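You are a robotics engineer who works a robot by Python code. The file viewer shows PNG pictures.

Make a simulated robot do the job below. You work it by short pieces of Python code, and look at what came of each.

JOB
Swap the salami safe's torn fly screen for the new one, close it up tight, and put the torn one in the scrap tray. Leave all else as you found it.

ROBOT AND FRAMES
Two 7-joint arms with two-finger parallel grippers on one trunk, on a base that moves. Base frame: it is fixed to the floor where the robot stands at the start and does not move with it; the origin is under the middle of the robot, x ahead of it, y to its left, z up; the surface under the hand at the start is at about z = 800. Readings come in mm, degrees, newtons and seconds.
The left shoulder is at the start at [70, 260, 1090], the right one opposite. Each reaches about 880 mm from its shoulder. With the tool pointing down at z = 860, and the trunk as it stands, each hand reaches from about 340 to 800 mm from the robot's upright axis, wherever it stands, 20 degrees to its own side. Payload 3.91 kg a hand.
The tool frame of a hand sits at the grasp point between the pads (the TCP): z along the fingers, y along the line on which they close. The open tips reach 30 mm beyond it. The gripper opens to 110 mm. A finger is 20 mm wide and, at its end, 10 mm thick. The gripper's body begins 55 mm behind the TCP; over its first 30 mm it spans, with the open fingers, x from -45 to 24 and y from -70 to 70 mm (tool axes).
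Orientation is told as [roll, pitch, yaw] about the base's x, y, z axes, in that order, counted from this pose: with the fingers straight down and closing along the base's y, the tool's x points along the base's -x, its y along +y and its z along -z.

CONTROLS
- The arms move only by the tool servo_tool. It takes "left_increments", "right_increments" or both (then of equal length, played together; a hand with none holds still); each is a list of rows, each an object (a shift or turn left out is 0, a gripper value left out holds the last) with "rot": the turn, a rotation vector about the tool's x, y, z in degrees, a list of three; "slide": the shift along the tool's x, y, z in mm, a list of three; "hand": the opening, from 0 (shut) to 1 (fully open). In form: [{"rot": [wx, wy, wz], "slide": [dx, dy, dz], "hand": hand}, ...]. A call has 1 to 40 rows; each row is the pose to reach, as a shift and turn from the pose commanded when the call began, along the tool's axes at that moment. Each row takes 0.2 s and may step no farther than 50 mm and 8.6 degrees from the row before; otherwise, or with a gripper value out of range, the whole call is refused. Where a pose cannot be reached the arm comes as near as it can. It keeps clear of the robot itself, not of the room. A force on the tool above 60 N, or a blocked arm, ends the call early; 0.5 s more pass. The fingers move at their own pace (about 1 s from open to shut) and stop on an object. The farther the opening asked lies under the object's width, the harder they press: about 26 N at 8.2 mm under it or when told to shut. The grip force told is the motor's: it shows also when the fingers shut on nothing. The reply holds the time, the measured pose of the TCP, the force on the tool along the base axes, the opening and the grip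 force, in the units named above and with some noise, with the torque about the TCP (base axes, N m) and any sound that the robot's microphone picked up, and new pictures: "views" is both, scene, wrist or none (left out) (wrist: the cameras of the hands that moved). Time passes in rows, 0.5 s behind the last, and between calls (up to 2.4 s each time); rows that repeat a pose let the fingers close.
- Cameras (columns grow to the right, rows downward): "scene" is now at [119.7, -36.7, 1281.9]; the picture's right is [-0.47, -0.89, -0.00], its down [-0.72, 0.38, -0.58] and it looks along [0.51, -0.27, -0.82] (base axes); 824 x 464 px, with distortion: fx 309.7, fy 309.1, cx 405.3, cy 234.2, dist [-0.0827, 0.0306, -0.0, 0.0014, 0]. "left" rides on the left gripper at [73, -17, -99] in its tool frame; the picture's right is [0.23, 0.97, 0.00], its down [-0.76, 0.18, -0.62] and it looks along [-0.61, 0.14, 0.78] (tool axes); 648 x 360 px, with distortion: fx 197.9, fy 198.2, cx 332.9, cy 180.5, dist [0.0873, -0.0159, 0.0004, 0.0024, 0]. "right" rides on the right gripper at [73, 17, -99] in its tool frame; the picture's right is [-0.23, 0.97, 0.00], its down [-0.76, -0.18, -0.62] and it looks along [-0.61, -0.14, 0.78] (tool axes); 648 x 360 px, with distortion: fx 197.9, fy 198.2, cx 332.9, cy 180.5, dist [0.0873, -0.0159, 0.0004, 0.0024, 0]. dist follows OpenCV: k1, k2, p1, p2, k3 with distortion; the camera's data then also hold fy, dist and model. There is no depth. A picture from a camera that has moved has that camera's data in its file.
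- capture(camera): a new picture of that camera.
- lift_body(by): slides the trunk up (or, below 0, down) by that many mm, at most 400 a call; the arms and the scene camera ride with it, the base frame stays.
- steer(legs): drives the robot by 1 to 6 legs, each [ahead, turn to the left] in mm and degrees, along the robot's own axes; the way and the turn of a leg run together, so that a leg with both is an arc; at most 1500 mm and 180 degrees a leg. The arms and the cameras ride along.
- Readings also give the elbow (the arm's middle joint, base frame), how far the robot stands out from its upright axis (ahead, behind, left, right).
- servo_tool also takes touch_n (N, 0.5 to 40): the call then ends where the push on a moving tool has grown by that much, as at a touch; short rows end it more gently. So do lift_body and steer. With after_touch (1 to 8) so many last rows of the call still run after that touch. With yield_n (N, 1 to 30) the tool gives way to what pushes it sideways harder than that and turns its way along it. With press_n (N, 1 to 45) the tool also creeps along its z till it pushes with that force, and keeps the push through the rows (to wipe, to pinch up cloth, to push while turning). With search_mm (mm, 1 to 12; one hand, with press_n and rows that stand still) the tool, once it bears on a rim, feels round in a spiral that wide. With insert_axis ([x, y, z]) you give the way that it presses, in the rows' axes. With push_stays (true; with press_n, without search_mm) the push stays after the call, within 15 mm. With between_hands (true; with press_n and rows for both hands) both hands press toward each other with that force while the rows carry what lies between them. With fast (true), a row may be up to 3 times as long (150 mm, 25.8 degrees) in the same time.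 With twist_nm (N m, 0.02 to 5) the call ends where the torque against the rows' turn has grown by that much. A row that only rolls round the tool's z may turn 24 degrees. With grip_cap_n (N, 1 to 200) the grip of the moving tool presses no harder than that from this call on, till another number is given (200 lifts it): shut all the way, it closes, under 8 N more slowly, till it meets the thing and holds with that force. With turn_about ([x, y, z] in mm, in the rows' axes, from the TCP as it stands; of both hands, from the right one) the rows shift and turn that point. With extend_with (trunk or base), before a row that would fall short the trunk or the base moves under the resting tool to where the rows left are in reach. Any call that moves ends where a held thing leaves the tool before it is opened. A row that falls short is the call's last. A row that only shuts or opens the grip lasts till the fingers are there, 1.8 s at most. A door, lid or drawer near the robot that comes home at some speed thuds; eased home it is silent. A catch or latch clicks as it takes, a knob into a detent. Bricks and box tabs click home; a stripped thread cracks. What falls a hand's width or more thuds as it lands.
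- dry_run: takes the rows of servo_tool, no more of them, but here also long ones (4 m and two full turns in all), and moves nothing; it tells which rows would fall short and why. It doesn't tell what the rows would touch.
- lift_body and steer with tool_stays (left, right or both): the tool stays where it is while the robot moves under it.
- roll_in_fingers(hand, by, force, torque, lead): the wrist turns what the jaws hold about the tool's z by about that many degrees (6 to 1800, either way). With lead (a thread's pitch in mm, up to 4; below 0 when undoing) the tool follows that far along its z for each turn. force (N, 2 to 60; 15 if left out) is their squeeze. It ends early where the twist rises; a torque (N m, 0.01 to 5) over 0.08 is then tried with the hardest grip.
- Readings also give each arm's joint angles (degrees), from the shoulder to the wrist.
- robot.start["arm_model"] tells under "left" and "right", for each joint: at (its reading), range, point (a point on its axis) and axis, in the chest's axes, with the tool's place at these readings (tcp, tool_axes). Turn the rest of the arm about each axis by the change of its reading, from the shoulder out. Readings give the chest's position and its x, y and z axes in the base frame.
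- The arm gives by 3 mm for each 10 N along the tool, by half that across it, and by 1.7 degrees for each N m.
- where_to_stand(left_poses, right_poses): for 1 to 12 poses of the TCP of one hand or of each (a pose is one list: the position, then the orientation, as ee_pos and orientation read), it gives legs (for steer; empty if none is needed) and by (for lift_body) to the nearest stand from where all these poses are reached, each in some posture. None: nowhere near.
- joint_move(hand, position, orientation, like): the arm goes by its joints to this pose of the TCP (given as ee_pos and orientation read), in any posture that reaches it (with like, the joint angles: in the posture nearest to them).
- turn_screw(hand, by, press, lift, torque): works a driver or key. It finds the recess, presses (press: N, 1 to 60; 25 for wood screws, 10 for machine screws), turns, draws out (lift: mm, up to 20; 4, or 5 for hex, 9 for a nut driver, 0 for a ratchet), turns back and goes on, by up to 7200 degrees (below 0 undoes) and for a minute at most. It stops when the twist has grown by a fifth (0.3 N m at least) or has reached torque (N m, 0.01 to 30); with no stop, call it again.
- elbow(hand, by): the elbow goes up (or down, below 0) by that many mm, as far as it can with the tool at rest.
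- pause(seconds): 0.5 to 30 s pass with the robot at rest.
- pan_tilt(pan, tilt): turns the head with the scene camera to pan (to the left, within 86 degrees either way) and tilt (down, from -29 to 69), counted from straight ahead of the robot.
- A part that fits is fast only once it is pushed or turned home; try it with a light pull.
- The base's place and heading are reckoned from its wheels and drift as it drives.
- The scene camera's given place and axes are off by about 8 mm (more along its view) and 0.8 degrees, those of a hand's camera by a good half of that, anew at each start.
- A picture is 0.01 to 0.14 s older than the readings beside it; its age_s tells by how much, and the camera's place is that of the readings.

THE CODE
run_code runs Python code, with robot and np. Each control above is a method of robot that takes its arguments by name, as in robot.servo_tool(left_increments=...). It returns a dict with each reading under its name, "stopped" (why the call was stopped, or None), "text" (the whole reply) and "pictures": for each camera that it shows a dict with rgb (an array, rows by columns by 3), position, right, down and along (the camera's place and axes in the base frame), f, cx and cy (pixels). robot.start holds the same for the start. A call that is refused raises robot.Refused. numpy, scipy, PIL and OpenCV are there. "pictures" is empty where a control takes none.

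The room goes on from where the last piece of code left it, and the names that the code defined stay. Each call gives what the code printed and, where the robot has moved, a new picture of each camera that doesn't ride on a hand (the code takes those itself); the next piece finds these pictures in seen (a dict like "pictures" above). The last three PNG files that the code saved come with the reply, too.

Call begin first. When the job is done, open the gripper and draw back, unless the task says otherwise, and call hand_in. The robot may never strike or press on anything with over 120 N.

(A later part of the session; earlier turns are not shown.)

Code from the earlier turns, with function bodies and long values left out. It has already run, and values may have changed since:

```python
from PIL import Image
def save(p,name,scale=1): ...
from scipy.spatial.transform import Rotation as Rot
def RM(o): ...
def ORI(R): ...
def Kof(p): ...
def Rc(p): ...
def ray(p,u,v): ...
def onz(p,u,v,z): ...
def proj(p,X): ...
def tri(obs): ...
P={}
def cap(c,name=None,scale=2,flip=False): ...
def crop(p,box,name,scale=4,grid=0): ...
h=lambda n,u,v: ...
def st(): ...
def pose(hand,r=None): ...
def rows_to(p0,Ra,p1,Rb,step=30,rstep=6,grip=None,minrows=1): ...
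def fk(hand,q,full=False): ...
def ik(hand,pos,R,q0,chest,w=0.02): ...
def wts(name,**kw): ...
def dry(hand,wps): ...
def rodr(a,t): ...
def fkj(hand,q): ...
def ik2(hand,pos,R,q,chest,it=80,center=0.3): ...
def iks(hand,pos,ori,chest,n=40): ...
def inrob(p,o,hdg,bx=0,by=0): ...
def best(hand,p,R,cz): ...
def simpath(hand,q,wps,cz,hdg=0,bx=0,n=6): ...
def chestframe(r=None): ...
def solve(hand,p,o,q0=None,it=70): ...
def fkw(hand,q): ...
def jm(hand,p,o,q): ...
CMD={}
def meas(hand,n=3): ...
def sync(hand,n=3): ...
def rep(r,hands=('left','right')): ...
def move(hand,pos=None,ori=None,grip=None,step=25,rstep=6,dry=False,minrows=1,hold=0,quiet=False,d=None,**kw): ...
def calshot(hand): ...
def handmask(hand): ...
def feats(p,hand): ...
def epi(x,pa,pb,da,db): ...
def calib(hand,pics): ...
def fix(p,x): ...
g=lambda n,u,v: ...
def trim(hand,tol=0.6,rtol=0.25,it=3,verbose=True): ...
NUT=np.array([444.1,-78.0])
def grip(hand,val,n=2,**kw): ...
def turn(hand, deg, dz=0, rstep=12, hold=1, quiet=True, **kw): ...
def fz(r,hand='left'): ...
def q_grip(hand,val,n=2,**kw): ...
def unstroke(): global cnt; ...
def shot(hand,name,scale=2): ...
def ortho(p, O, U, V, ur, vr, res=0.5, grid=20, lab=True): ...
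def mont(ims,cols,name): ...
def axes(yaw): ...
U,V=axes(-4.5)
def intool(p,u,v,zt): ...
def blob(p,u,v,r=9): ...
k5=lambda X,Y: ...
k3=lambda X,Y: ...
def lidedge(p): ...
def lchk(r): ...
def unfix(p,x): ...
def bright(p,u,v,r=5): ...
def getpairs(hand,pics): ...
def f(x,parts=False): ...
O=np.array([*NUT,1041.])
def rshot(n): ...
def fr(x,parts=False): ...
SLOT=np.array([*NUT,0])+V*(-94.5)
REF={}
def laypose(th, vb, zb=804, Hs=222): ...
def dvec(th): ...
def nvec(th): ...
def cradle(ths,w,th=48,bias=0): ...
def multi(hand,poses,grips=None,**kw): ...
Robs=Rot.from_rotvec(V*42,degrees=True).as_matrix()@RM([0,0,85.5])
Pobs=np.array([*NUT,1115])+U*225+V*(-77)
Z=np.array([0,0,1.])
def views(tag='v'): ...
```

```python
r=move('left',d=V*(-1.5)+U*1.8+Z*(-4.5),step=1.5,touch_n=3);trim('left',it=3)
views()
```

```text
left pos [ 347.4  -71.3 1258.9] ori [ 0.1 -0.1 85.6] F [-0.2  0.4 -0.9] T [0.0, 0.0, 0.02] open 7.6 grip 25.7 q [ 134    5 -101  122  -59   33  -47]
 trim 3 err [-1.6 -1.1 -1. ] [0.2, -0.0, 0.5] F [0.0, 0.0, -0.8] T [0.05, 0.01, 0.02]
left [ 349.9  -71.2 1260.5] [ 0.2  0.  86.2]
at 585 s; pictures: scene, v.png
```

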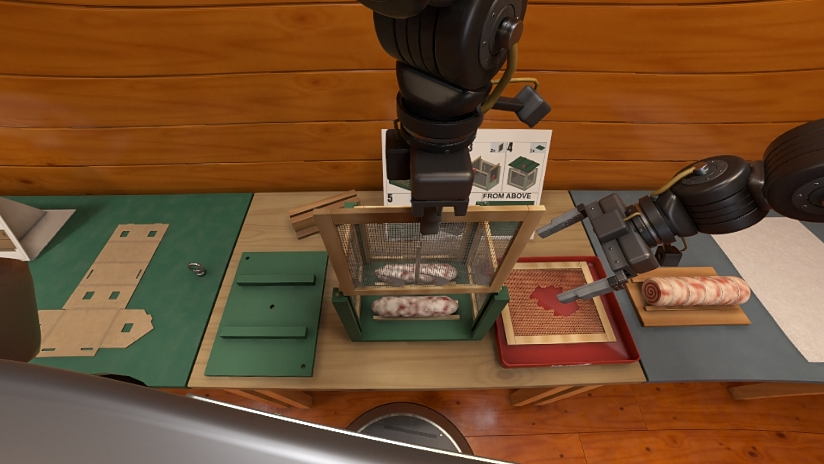

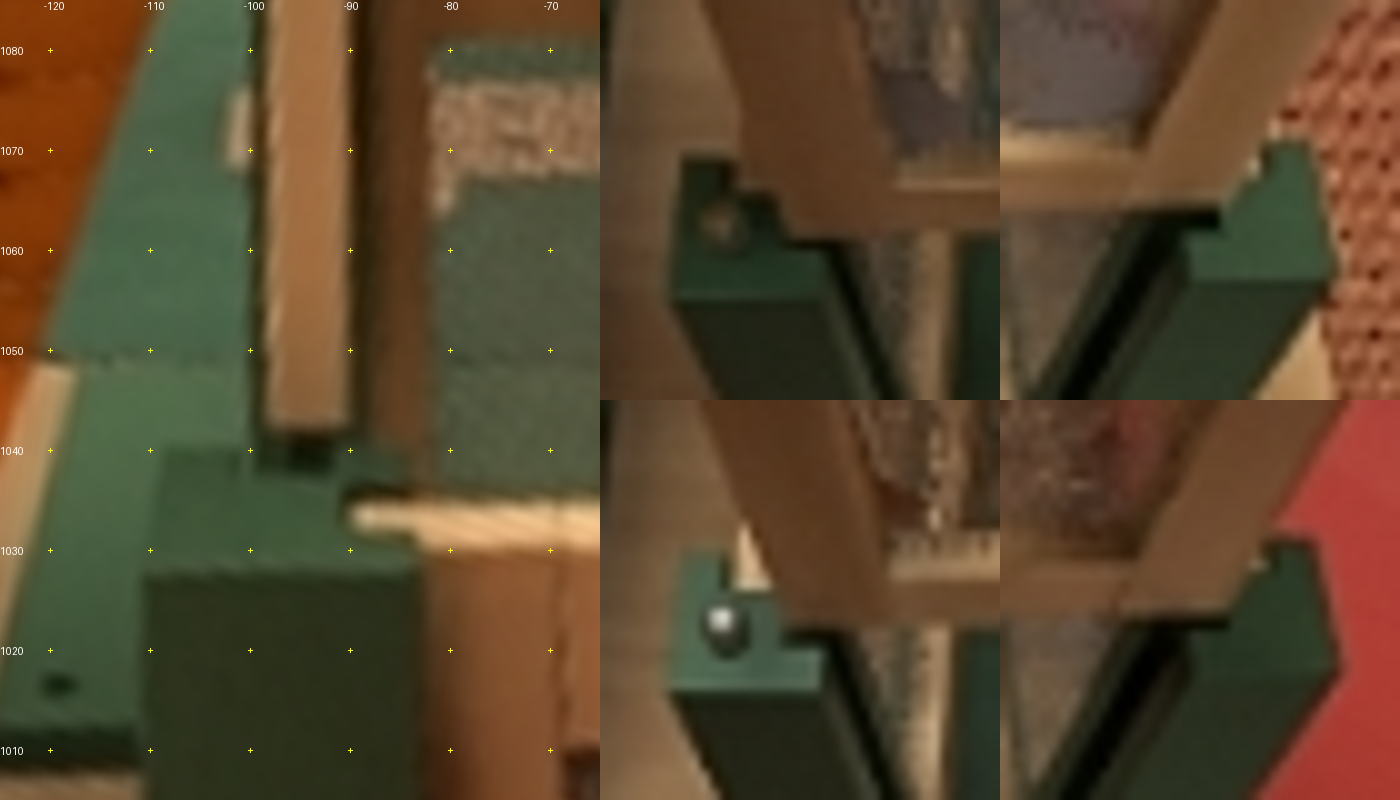

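```python
def nudge(hand,d=(0,0,0),w=(0,0,0),n=2,hold=2,**kw):
    # base-frame shift and turn about the TCP, relative to the present command
    p0,Ra=CMD[hand]
    rows=[{'slide':[float(x) for x in Ra.T@np.array(d,float)*i/n],'rot':[float(x) for x in Ra.T@np.array(w,float)*i/n]} for i in range(1,n+1)]
    r=robot.servo_tool(**{hand+'_increments':rows+[rows[-1]]*hold},**kw);rep(r,(hand,));return r
r=nudge('left',w=[0,0,-0.45],hold=4)
views()
```

```text
left pos [ 350.2  -71.5 1260.1] ori [ 0.2  0.  85.7] F [ 0.5  0.  -0.6] T [0.0, -0.03, -0.01] open 7.6 grip 25.8 q [ 134    5 -101  121  -59   34  -48]
left [ 350.2  -71.5 1260.1] [ 0.2  0.  85.7]
at 587 s; pictures: scene, v.png
```

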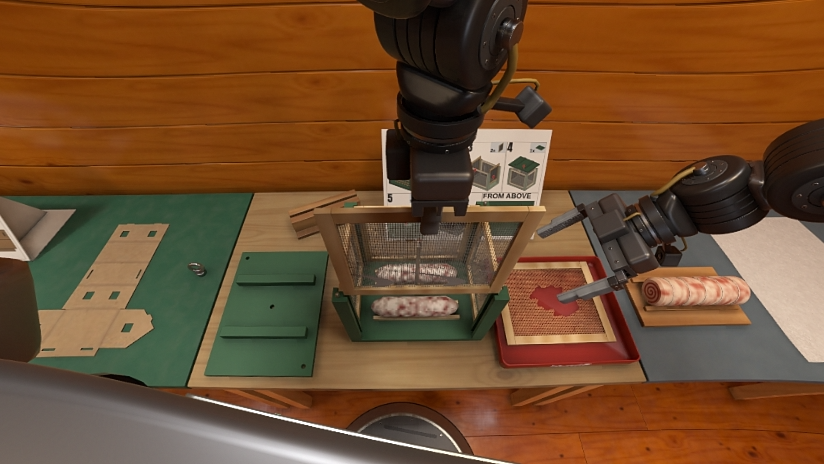

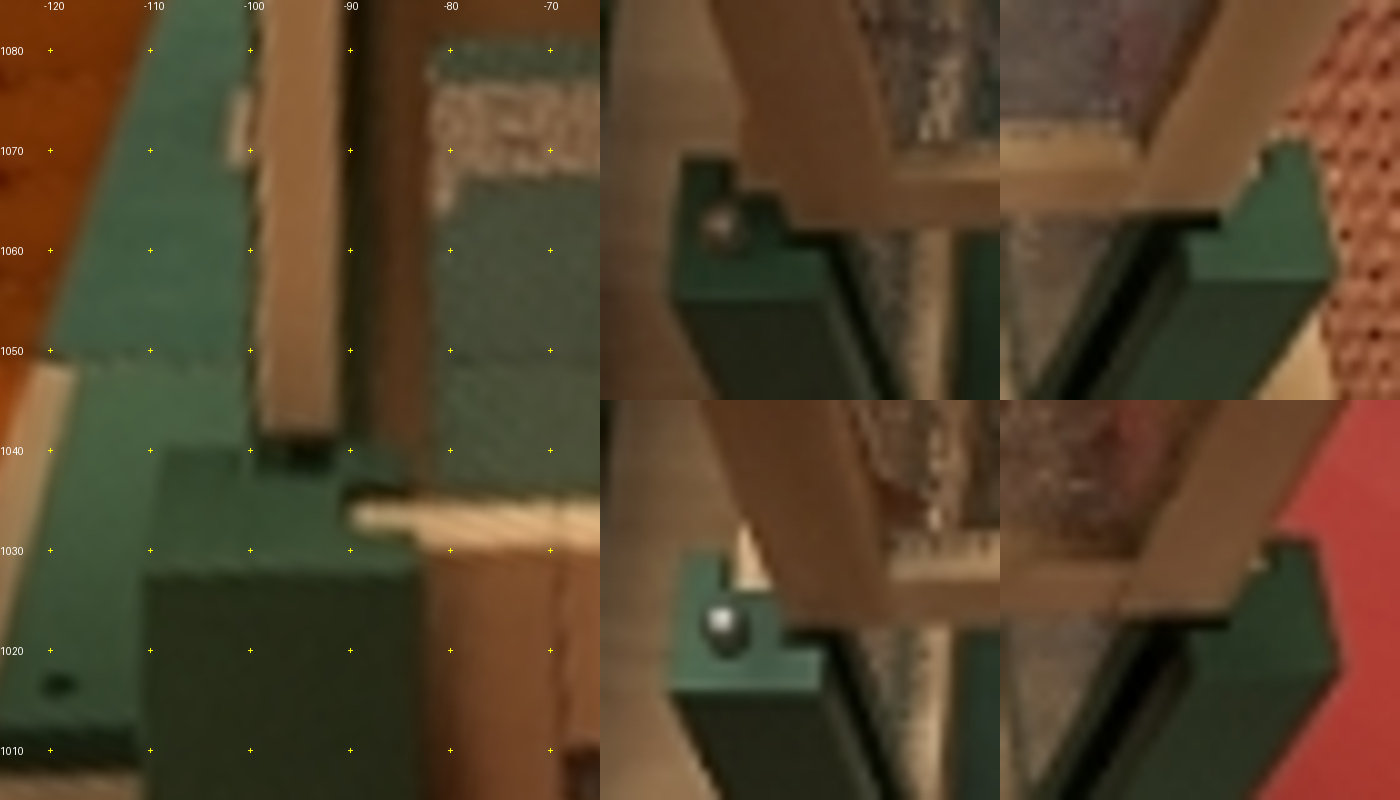

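```python
r=move('left',d=Z*(-14)+V*(-0.4),step=0.7,touch_n=2.5)
r=robot.pause(seconds=0.8);rep(r,('left',))
views()
```

```text
(resynced; target was [ 347.9  -72.2 1245.5] )
left pos [ 349.8  -73.6 1255.2] ori [ 0.2  0.1 85.6] F [0.1 0.7 0.8] T [-0.07, 0.06, -0.03] open 7.6 grip 26.2 q [ 133    4 -101  121  -59   33  -48]
  >> stopped in row 10 (left hand): the force on the tool changed by as much as was asked; the commanded pose now lies on the row's line, as far along as the tool got ["stopped in row 10 (left hand): the force on the tool changed by as much as was asked; the commanded pose now lies on the row's line, as far along as the tool got"]
left pos [ 349.8  -73.5 1255.1] ori [ 0.2  0.1 85.6] F [-0.6  1.   0.2] T [-0.06, 0.05, -0.02] open 7.6 grip 26.1 q [ 133    4 -101  121  -59   33  -48]
left [ 349.8  -73.5 1255.1] [ 0.2  0.1 85.6]
at 591 s; pictures: scene, v.png
```

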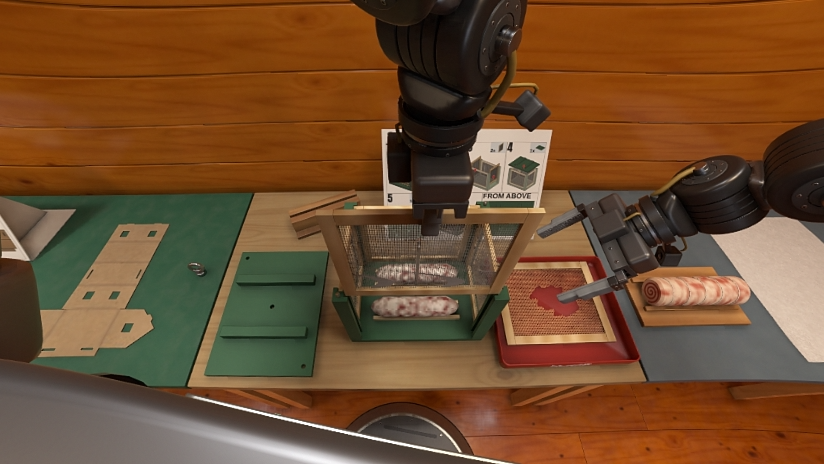

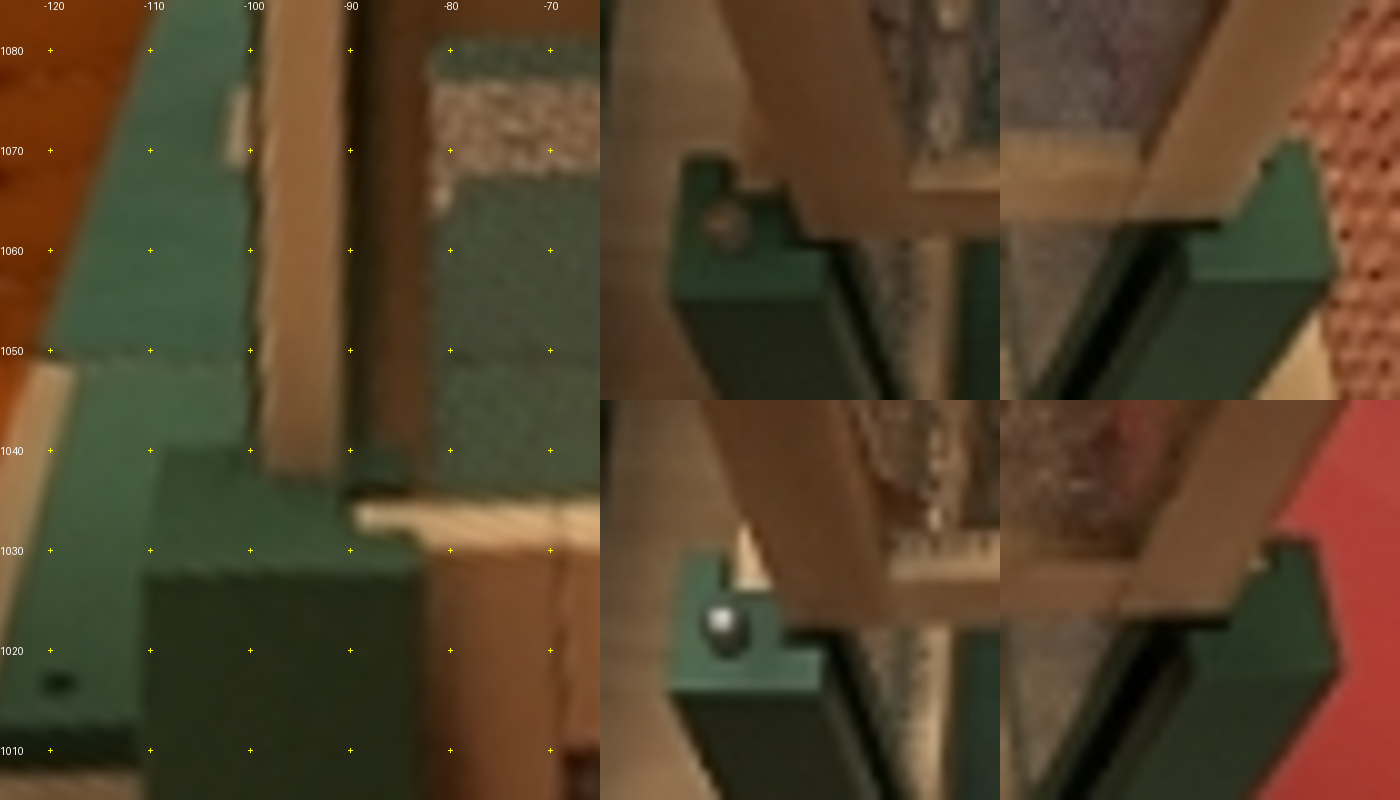

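```python
r=move('left',d=U*(-1.5)+V*(-0.4)+Z*0.3,minrows=3,hold=3)
r=move('left',d=Z*(-8),step=0.5,touch_n=2.5)
r=robot.pause(seconds=0.8);rep(r,('left',))
views()
```

```text
left pos [ 349.3  -71.5 1255.4] ori [ 0.2  0.3 85.6] F [-0.4 -0.1  1.4] T [-0.29, 0.01, -0.03] open 7.6 grip 26.0 q [ 133    5 -101  122  -59   33  -48]
left pos [ 349.5  -70.2 1247.4] ori [ 0.2 -0.1 85.6] F [ 0.4 -1.1 -1.4] T [-0.06, 0.03, -0.02] open 7.6 grip 26.0 q [ 132    4 -101  122  -59   32  -47]
left pos [ 349.4  -70.2 1247.4] ori [ 0.2 -0.1 85.6] F [-0.2 -0.1 -0.9] T [-0.07, -0.01, 0.03] open 7.6 grip 26.3 q [ 132    4 -101  122  -59   32  -47]
left [ 349.5  -70.2 1247.4] [ 0.2 -0.1 85.6]
at 597 s; pictures: scene, v.png
```

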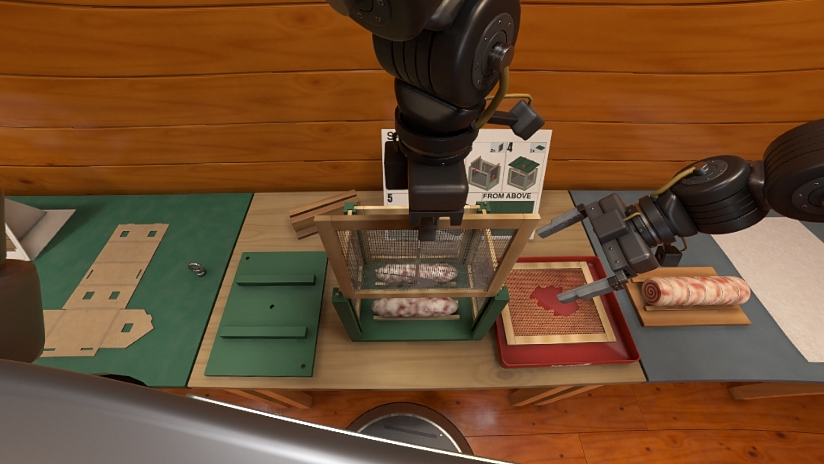

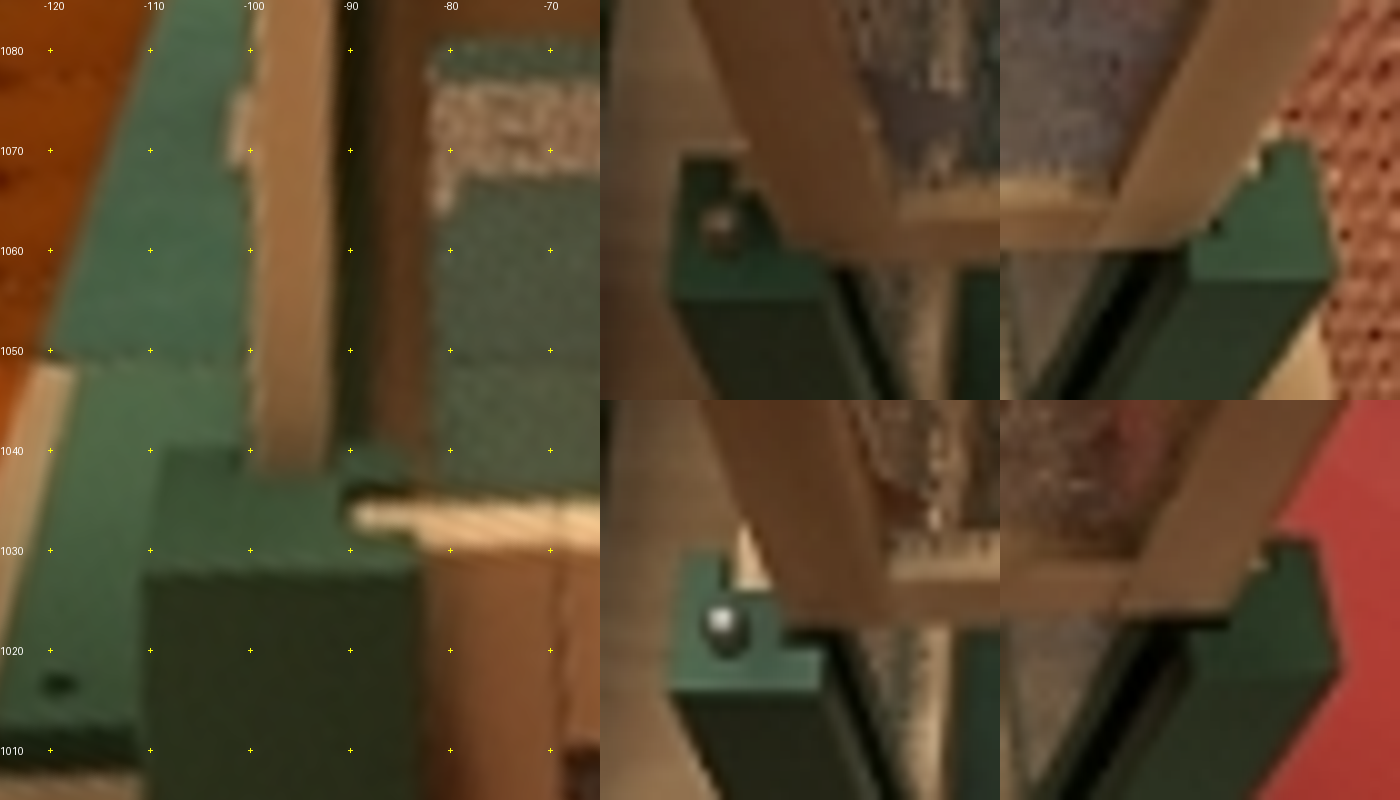

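```python
for dz in (-20,-40,-50,-50,-35):
    r=move('left',d=Z*dz+U*(0.6 if dz==-20 else 0),step=3.5,touch_n=6,hold=1)
    if r['stopped']:break
if not r['stopped']:
    r=move('left',d=Z*(-20),step=0.8,touch_n=4)
r=robot.pause(seconds=0.8);rep(r,('left',))
views()
```

```text
left pos [ 349.3  -70.5 1228.2] ori [ 0.2 -0.2 85.6] F [-0.8 -0.9 -0.2] T [-0.01, 0.01, 0.01] open 7.6 grip 26.2 q [ 130    4 -102  123  -59   28  -46]
left pos [ 350.4  -70.9 1186.5] ori [ 0.1 -0.2 85.6] F [-0.8  0.6 -1.3] T [0.02, 0.2, -0.03] open 7.6 grip 26.2 q [ 125    2 -105  125  -58   22  -45]
left pos [ 349.8  -71.5 1139.3] ori [-0.2 -0.2 85.6] F [-0.6 -0.9 -1.5] T [0.0, 0.06, -0.01] open 7.6 grip 25.8 q [ 120   -1 -109  125  -58   14  -45]
left pos [ 348.4  -70.9 1086.7] ori [-0.2 -0.2 85.6] F [-2.2 -0.8  0.9] T [-0.03, 0.07, -0.02] open 7.6 grip 26.1 q [ 113   -3 -113  124  -57    7  -46]
left pos [ 348.5  -69.4 1050.7] ori [-0.3 -0.1 85.6] F [-1.6  0.5 -1.8] T [-0.08, -0.01, -0.05] open 7.6 grip 26.1 q [ 110   -4 -117  123  -56    2  -46]
  (resynced; target was [ 349.5  -72.7 1032.5] )
left pos [ 348.5  -71.2 1038.3] ori [-0.3 -0.2 85.5] F [-2.7  0.2 -1.8] T [0.01, -0.01, -0.02] open 7.6 grip 26.4 q [ 108   -5 -118  122  -56    1  -47]
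  >> stopped in row 20 (left hand): the force on the tool changed by as much as was asked; the commanded pose now lies on the row's line, as far along as the tool got ["stopped in row 20 (left hand): the force on the tool changed by as much as was asked; the commanded pose now lies on the row's line, as far along as the tool got"]
left pos [ 348.5  -71.2 1038.4] ori [-0.3 -0.2 85.5] F [-3.6 -0.2 -1.3] T [0.0, -0.01, -0.04] open 7.6 grip 26.3 q [ 108   -5 -118  122  -56    1  -47]
left [ 348.5  -71.2 1038.4] [-0.3 -0.2 85.5]
at 617 s; pictures: scene, v.png
```

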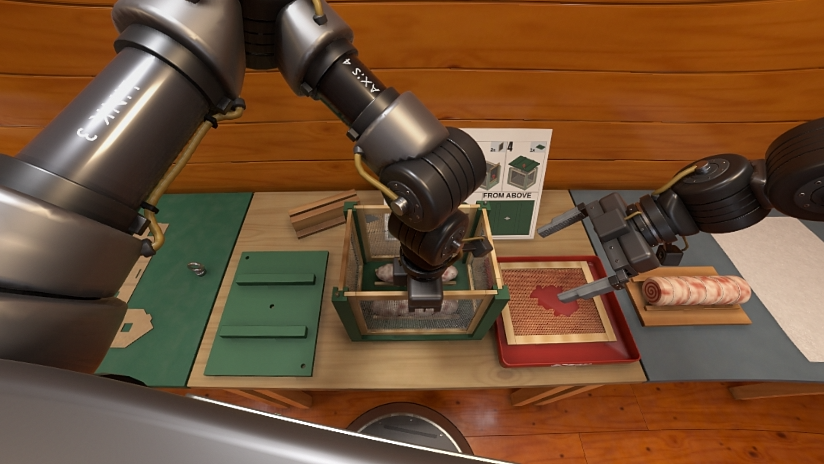

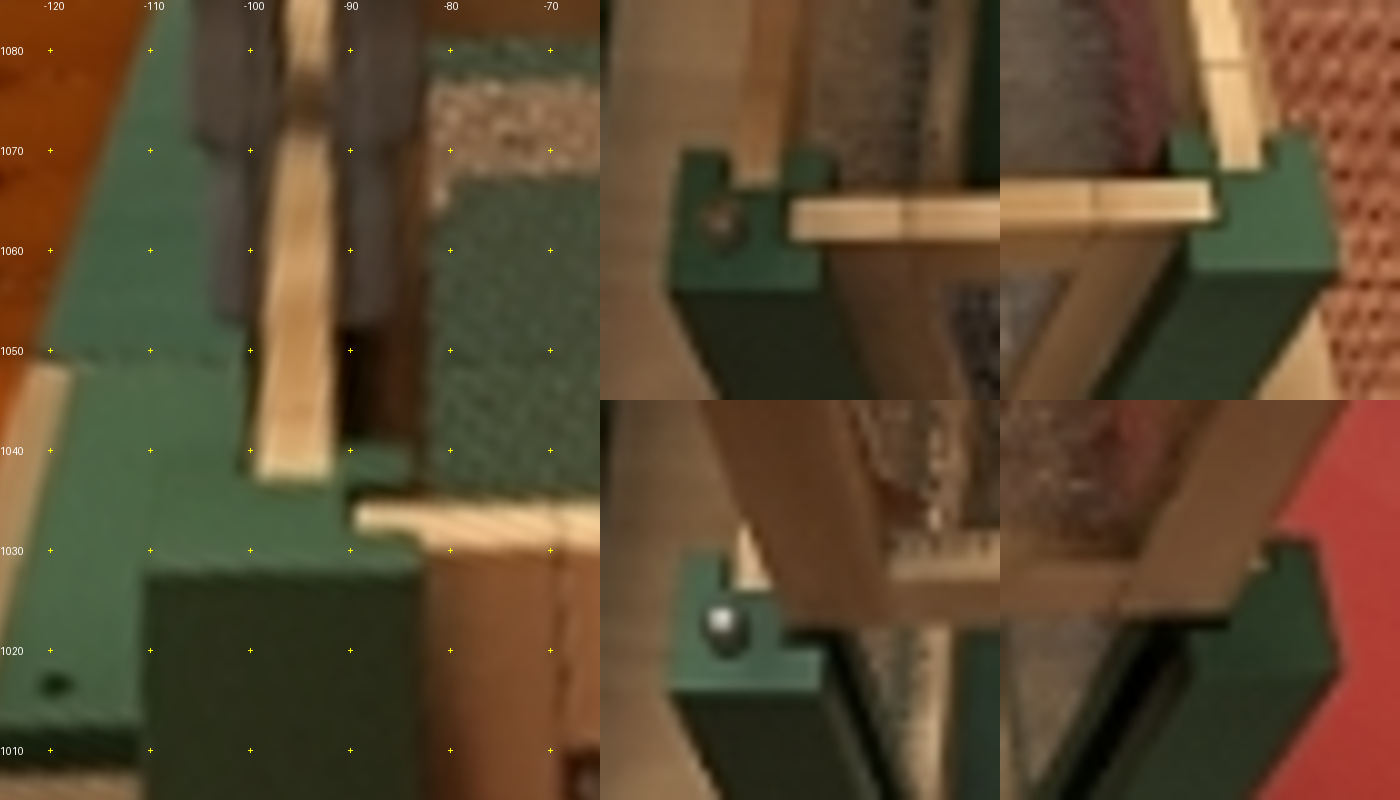

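```python
move('left',d=[-0.7,0,-0.8],hold=2)
grip('left',0.12,2);grip('left',0.3,2)
move('left',d=Z*50,step=6,touch_n=5,quiet=True);move('left',d=Z*60,quiet=True)
move('left',[400,-70,1150],[0,0,176],grip=0.6,quiet=True);shot('left','o6')
mont([ortho(P[n],O,U,V,(-160,160),(-125,-55),0.2,10) for n in ('o2','o6')],1,'a.png')
print(tri([(P['o6'],*bright(P['o6'],357,70)),(P['o5'],*bright(P['o5'],360,22))]),onz(P['o6'],*bright(P['o6'],357,70),1060.4),onz(P['o2'],*bright(P['o2'],357,70),1060.4))
```

```text
left pos [ 348.5  -71.  1038.2] ori [-0.2 -0.2 85.6] F [-3.2 -1.9 -1. ] T [0.04, 0.0, -0.07] open 7.6 grip 25.8 q [ 108   -5 -118  122  -56    1  -47]
left pos [ 348.7  -70.9 1037.8] ori [-0.2 -0.2 85.6] F [-0.3  0.3 -0.1] T [0.0, 0.01, 0.0] open 13.4 grip 0.2 q [ 108   -5 -118  122  -56    0  -47]
left pos [ 349.3  -71.2 1037.5] ori [-0.2 -0.2 85.6] F [-0.2  0.3 -0.6] T [0.01, 0.01, -0.01] open 32.7 grip 0.2 q [ 108   -5 -118  122  -56    1  -47]
(array([ 445.5,  -78.2, 1066.2]), [0.5, 0.5]) [ 444.8  -79.3 1060.4] [ 445.8  -79.6 1060.4]
at 628 s; pictures: scene, o6.png, a.png
```

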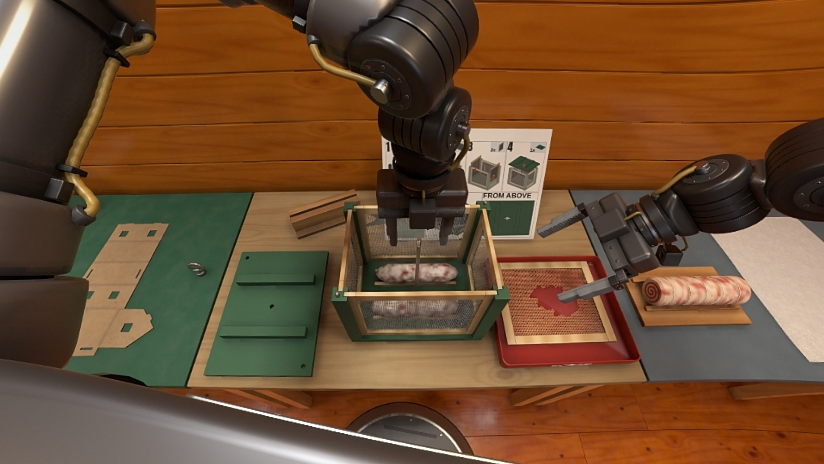

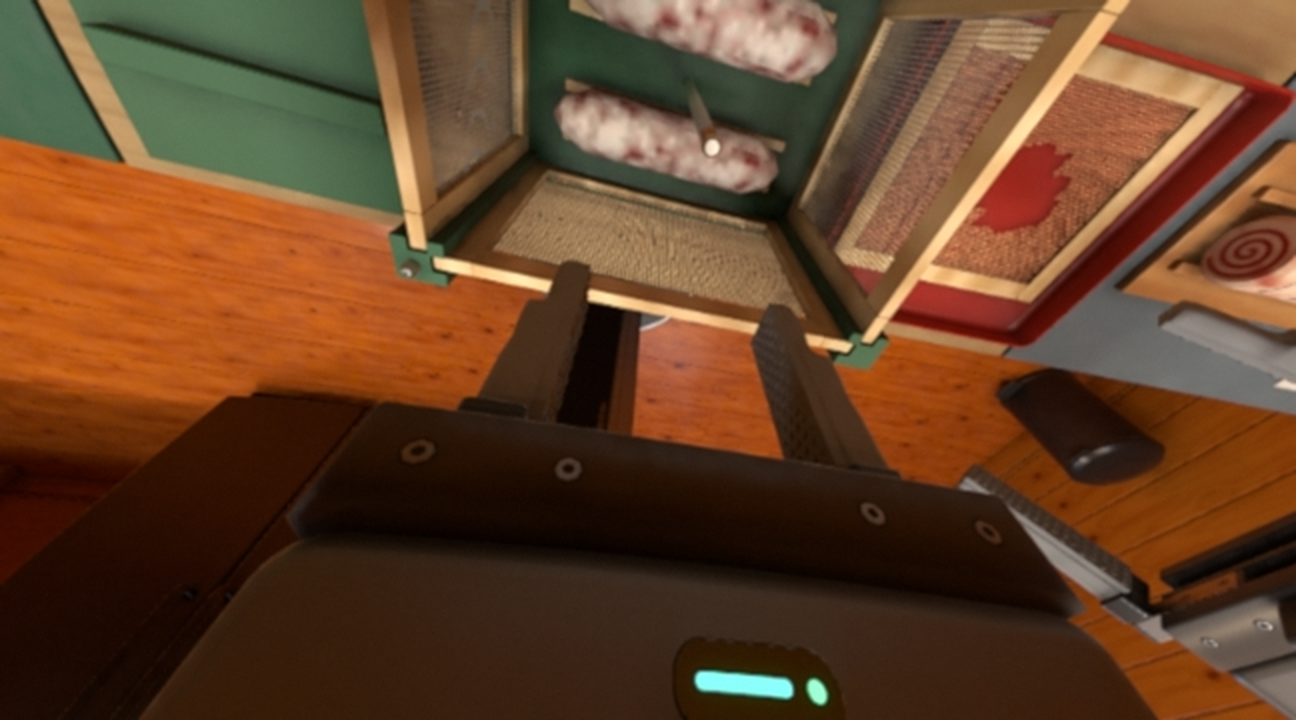

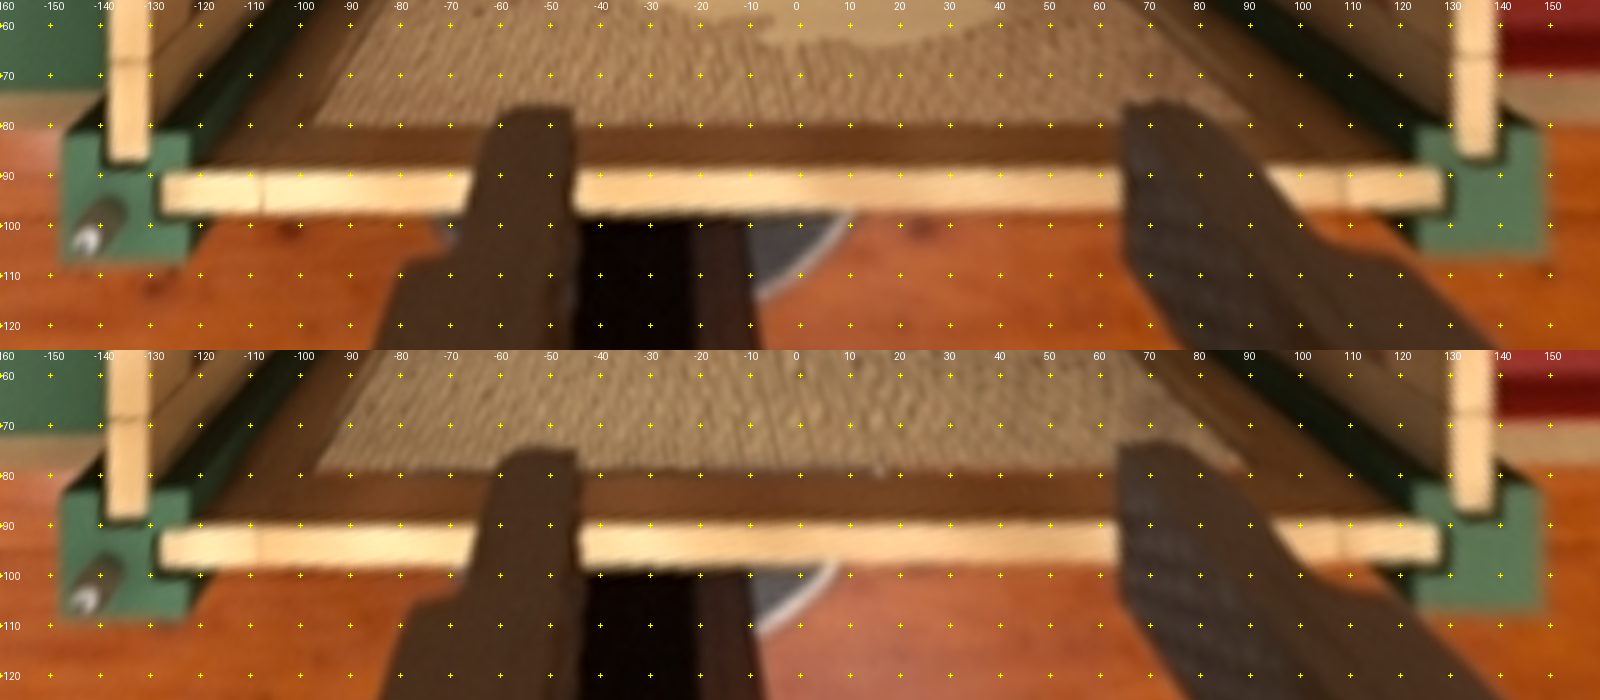

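```python
Of=np.array([*NUT,0])
ims=[ortho(P[n],Of+V*(-89.5),U,Z,(-150,150),(800,1060),0.4,20) for n in ('o2','o6')]
sN=robot.capture(camera='scene')['pictures']['scene']
ims+=[ortho(p,Of+V*(-107),U,Z,(-155,145),(800,1060),0.4,20) for p in (P['s5'],sN)]
mont(ims,2,'a.png')
ims=[ortho(P['o5'],Of+V*(91.5),U,Z,(-150,150),(800,1060),0.4,20),ortho(P['g1'],Of+V*(91.5),U,Z,(-150,150),(800,1060),0.4,20)]
ims+=[ortho(P['ref205'],Of+V*(-107),U,Z,(-155,145),(1000,1260),0.4,20),ortho(P['in1'],Of+V*(-107),U,Z,(-155,145),(1030,1290),0.4,20)]
mont(ims,2,'b.png')
print(P['o2']['position'],P['o6']['position'])
```

```text
[ 477.3  -53.  1254.1] [ 479.8  -54.  1249.8]
at 628 s; pictures: a.png, b.png
```

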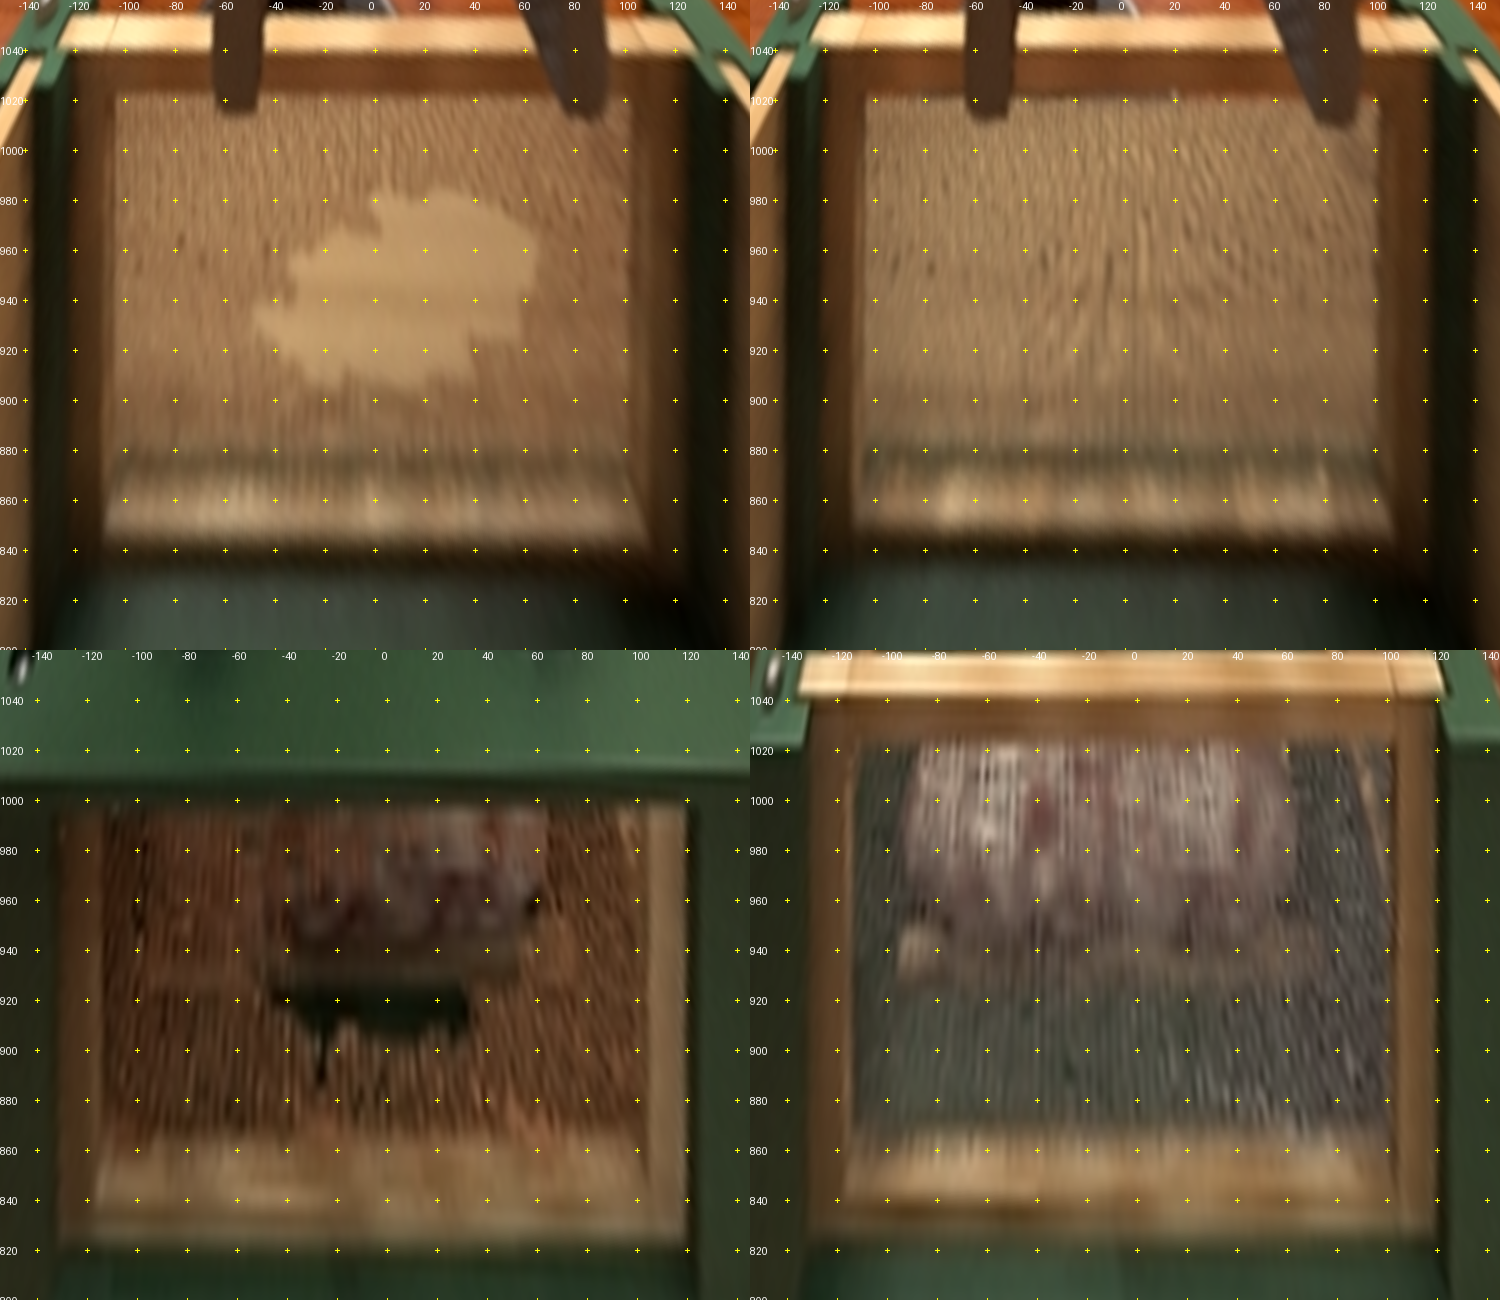

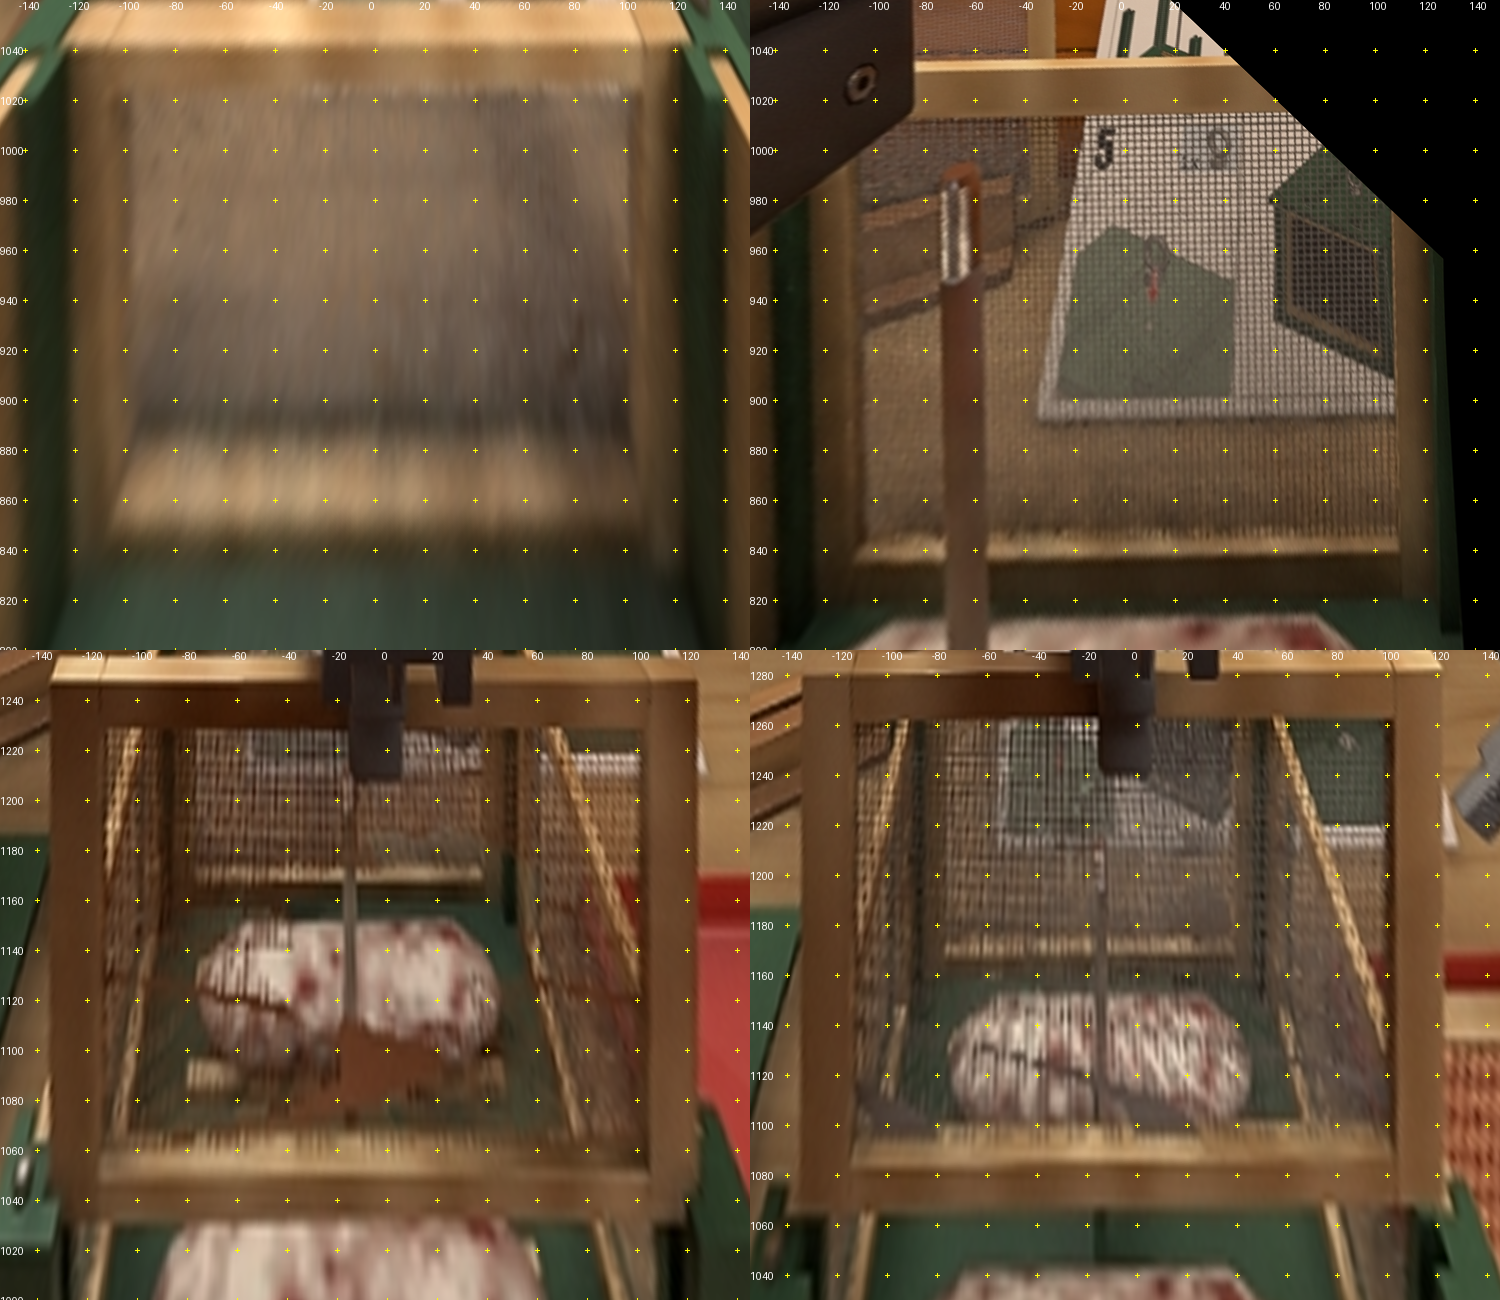

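```python
move('right',d=U*90+V*60+Z*10,step=12,quiet=True)
move('left',[480,130,1160],[0,0,130],quiet=True,grip=0.42)
move('left',[510,270,1100],[0,0,86],quiet=True)
move('left',[510,269.7,890],step=15,quiet=True);trim('left',it=2)
shot('left','a')
move('left',[510,269.7,850],step=5,touch_n=4);trim('left',it=2)
r=move('left',d=Z*(-12),step=0.7,touch_n=2.5)
grip('left',0,4)
r=robot.pause(seconds=1);rep(r,('left',))
p=shot('left','lidheld5');print(blob(p,419,169),blob(P['lidheld4'],419,169),lidedge(p))
```

```text
trim 2 err [-0.6 -0.1  0. ] [-0.2, -0.2, -0.2] F [-0.8, -0.4, -0.2] T [0.01, -0.01, -0.03]
left pos [510.8 270.4 848.7] ori [-0.1 -0.3 85.8] F [-1.  -0.4 -0.9] T [-0.02, -0.01, -0.04] open 46.6 grip 0.0 q [  78   50 -123  100  -49  -14 -123]
 trim 2 err [-0.4  0.  -0.2] [0.2, 0.0, 0.0] F [-0.4, -0.5, -0.1] T [0.05, -0.01, 0.04]
  (resynced; target was [510.  269.7 838. ] )
left pos [511.  269.3 843.9] ori [ 0.2  0.  86. ] F [-0.1  0.8  0.2] T [-0.01, 0.01, 0.0] open 46.6 grip 0.0 q [  77   50 -123   99  -48  -14 -123]
  >> stopped in row 14 (left hand): the force on the tool changed by as much as was asked; the commanded pose now lies on the row's line, as far along as the tool got ["stopped in row 14 (left hand): the force on the tool changed by as much as was asked; the commanded pose now lies on the row's line, as far along as the tool got"]
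left pos [511.  269.3 845.3] ori [ 0.1  0.  86. ] F [2.1 1.1 0.1] T [0.01, -0.1, 0.04] open 24.8 grip 26.0 q [  77   50 -123   99  -48  -14 -123]
left pos [511.  269.3 845.3] ori [ 0.1  0.  86. ] F [ 3.3 -0.4  0.9] T [0.0, -0.12, 0.02] open 24.8 grip 26.2 q [  77   50 -123   99  -48  -14 -123]
(np.float64(419.10304305146536), np.float64(168.4802412003926)) (np.float64(418.54010095344927), np.float64(168.66330155169192)) [185.4, 201.5, 216.8]
at 653 s; pictures: scene, a.png, lidheld5.png
```

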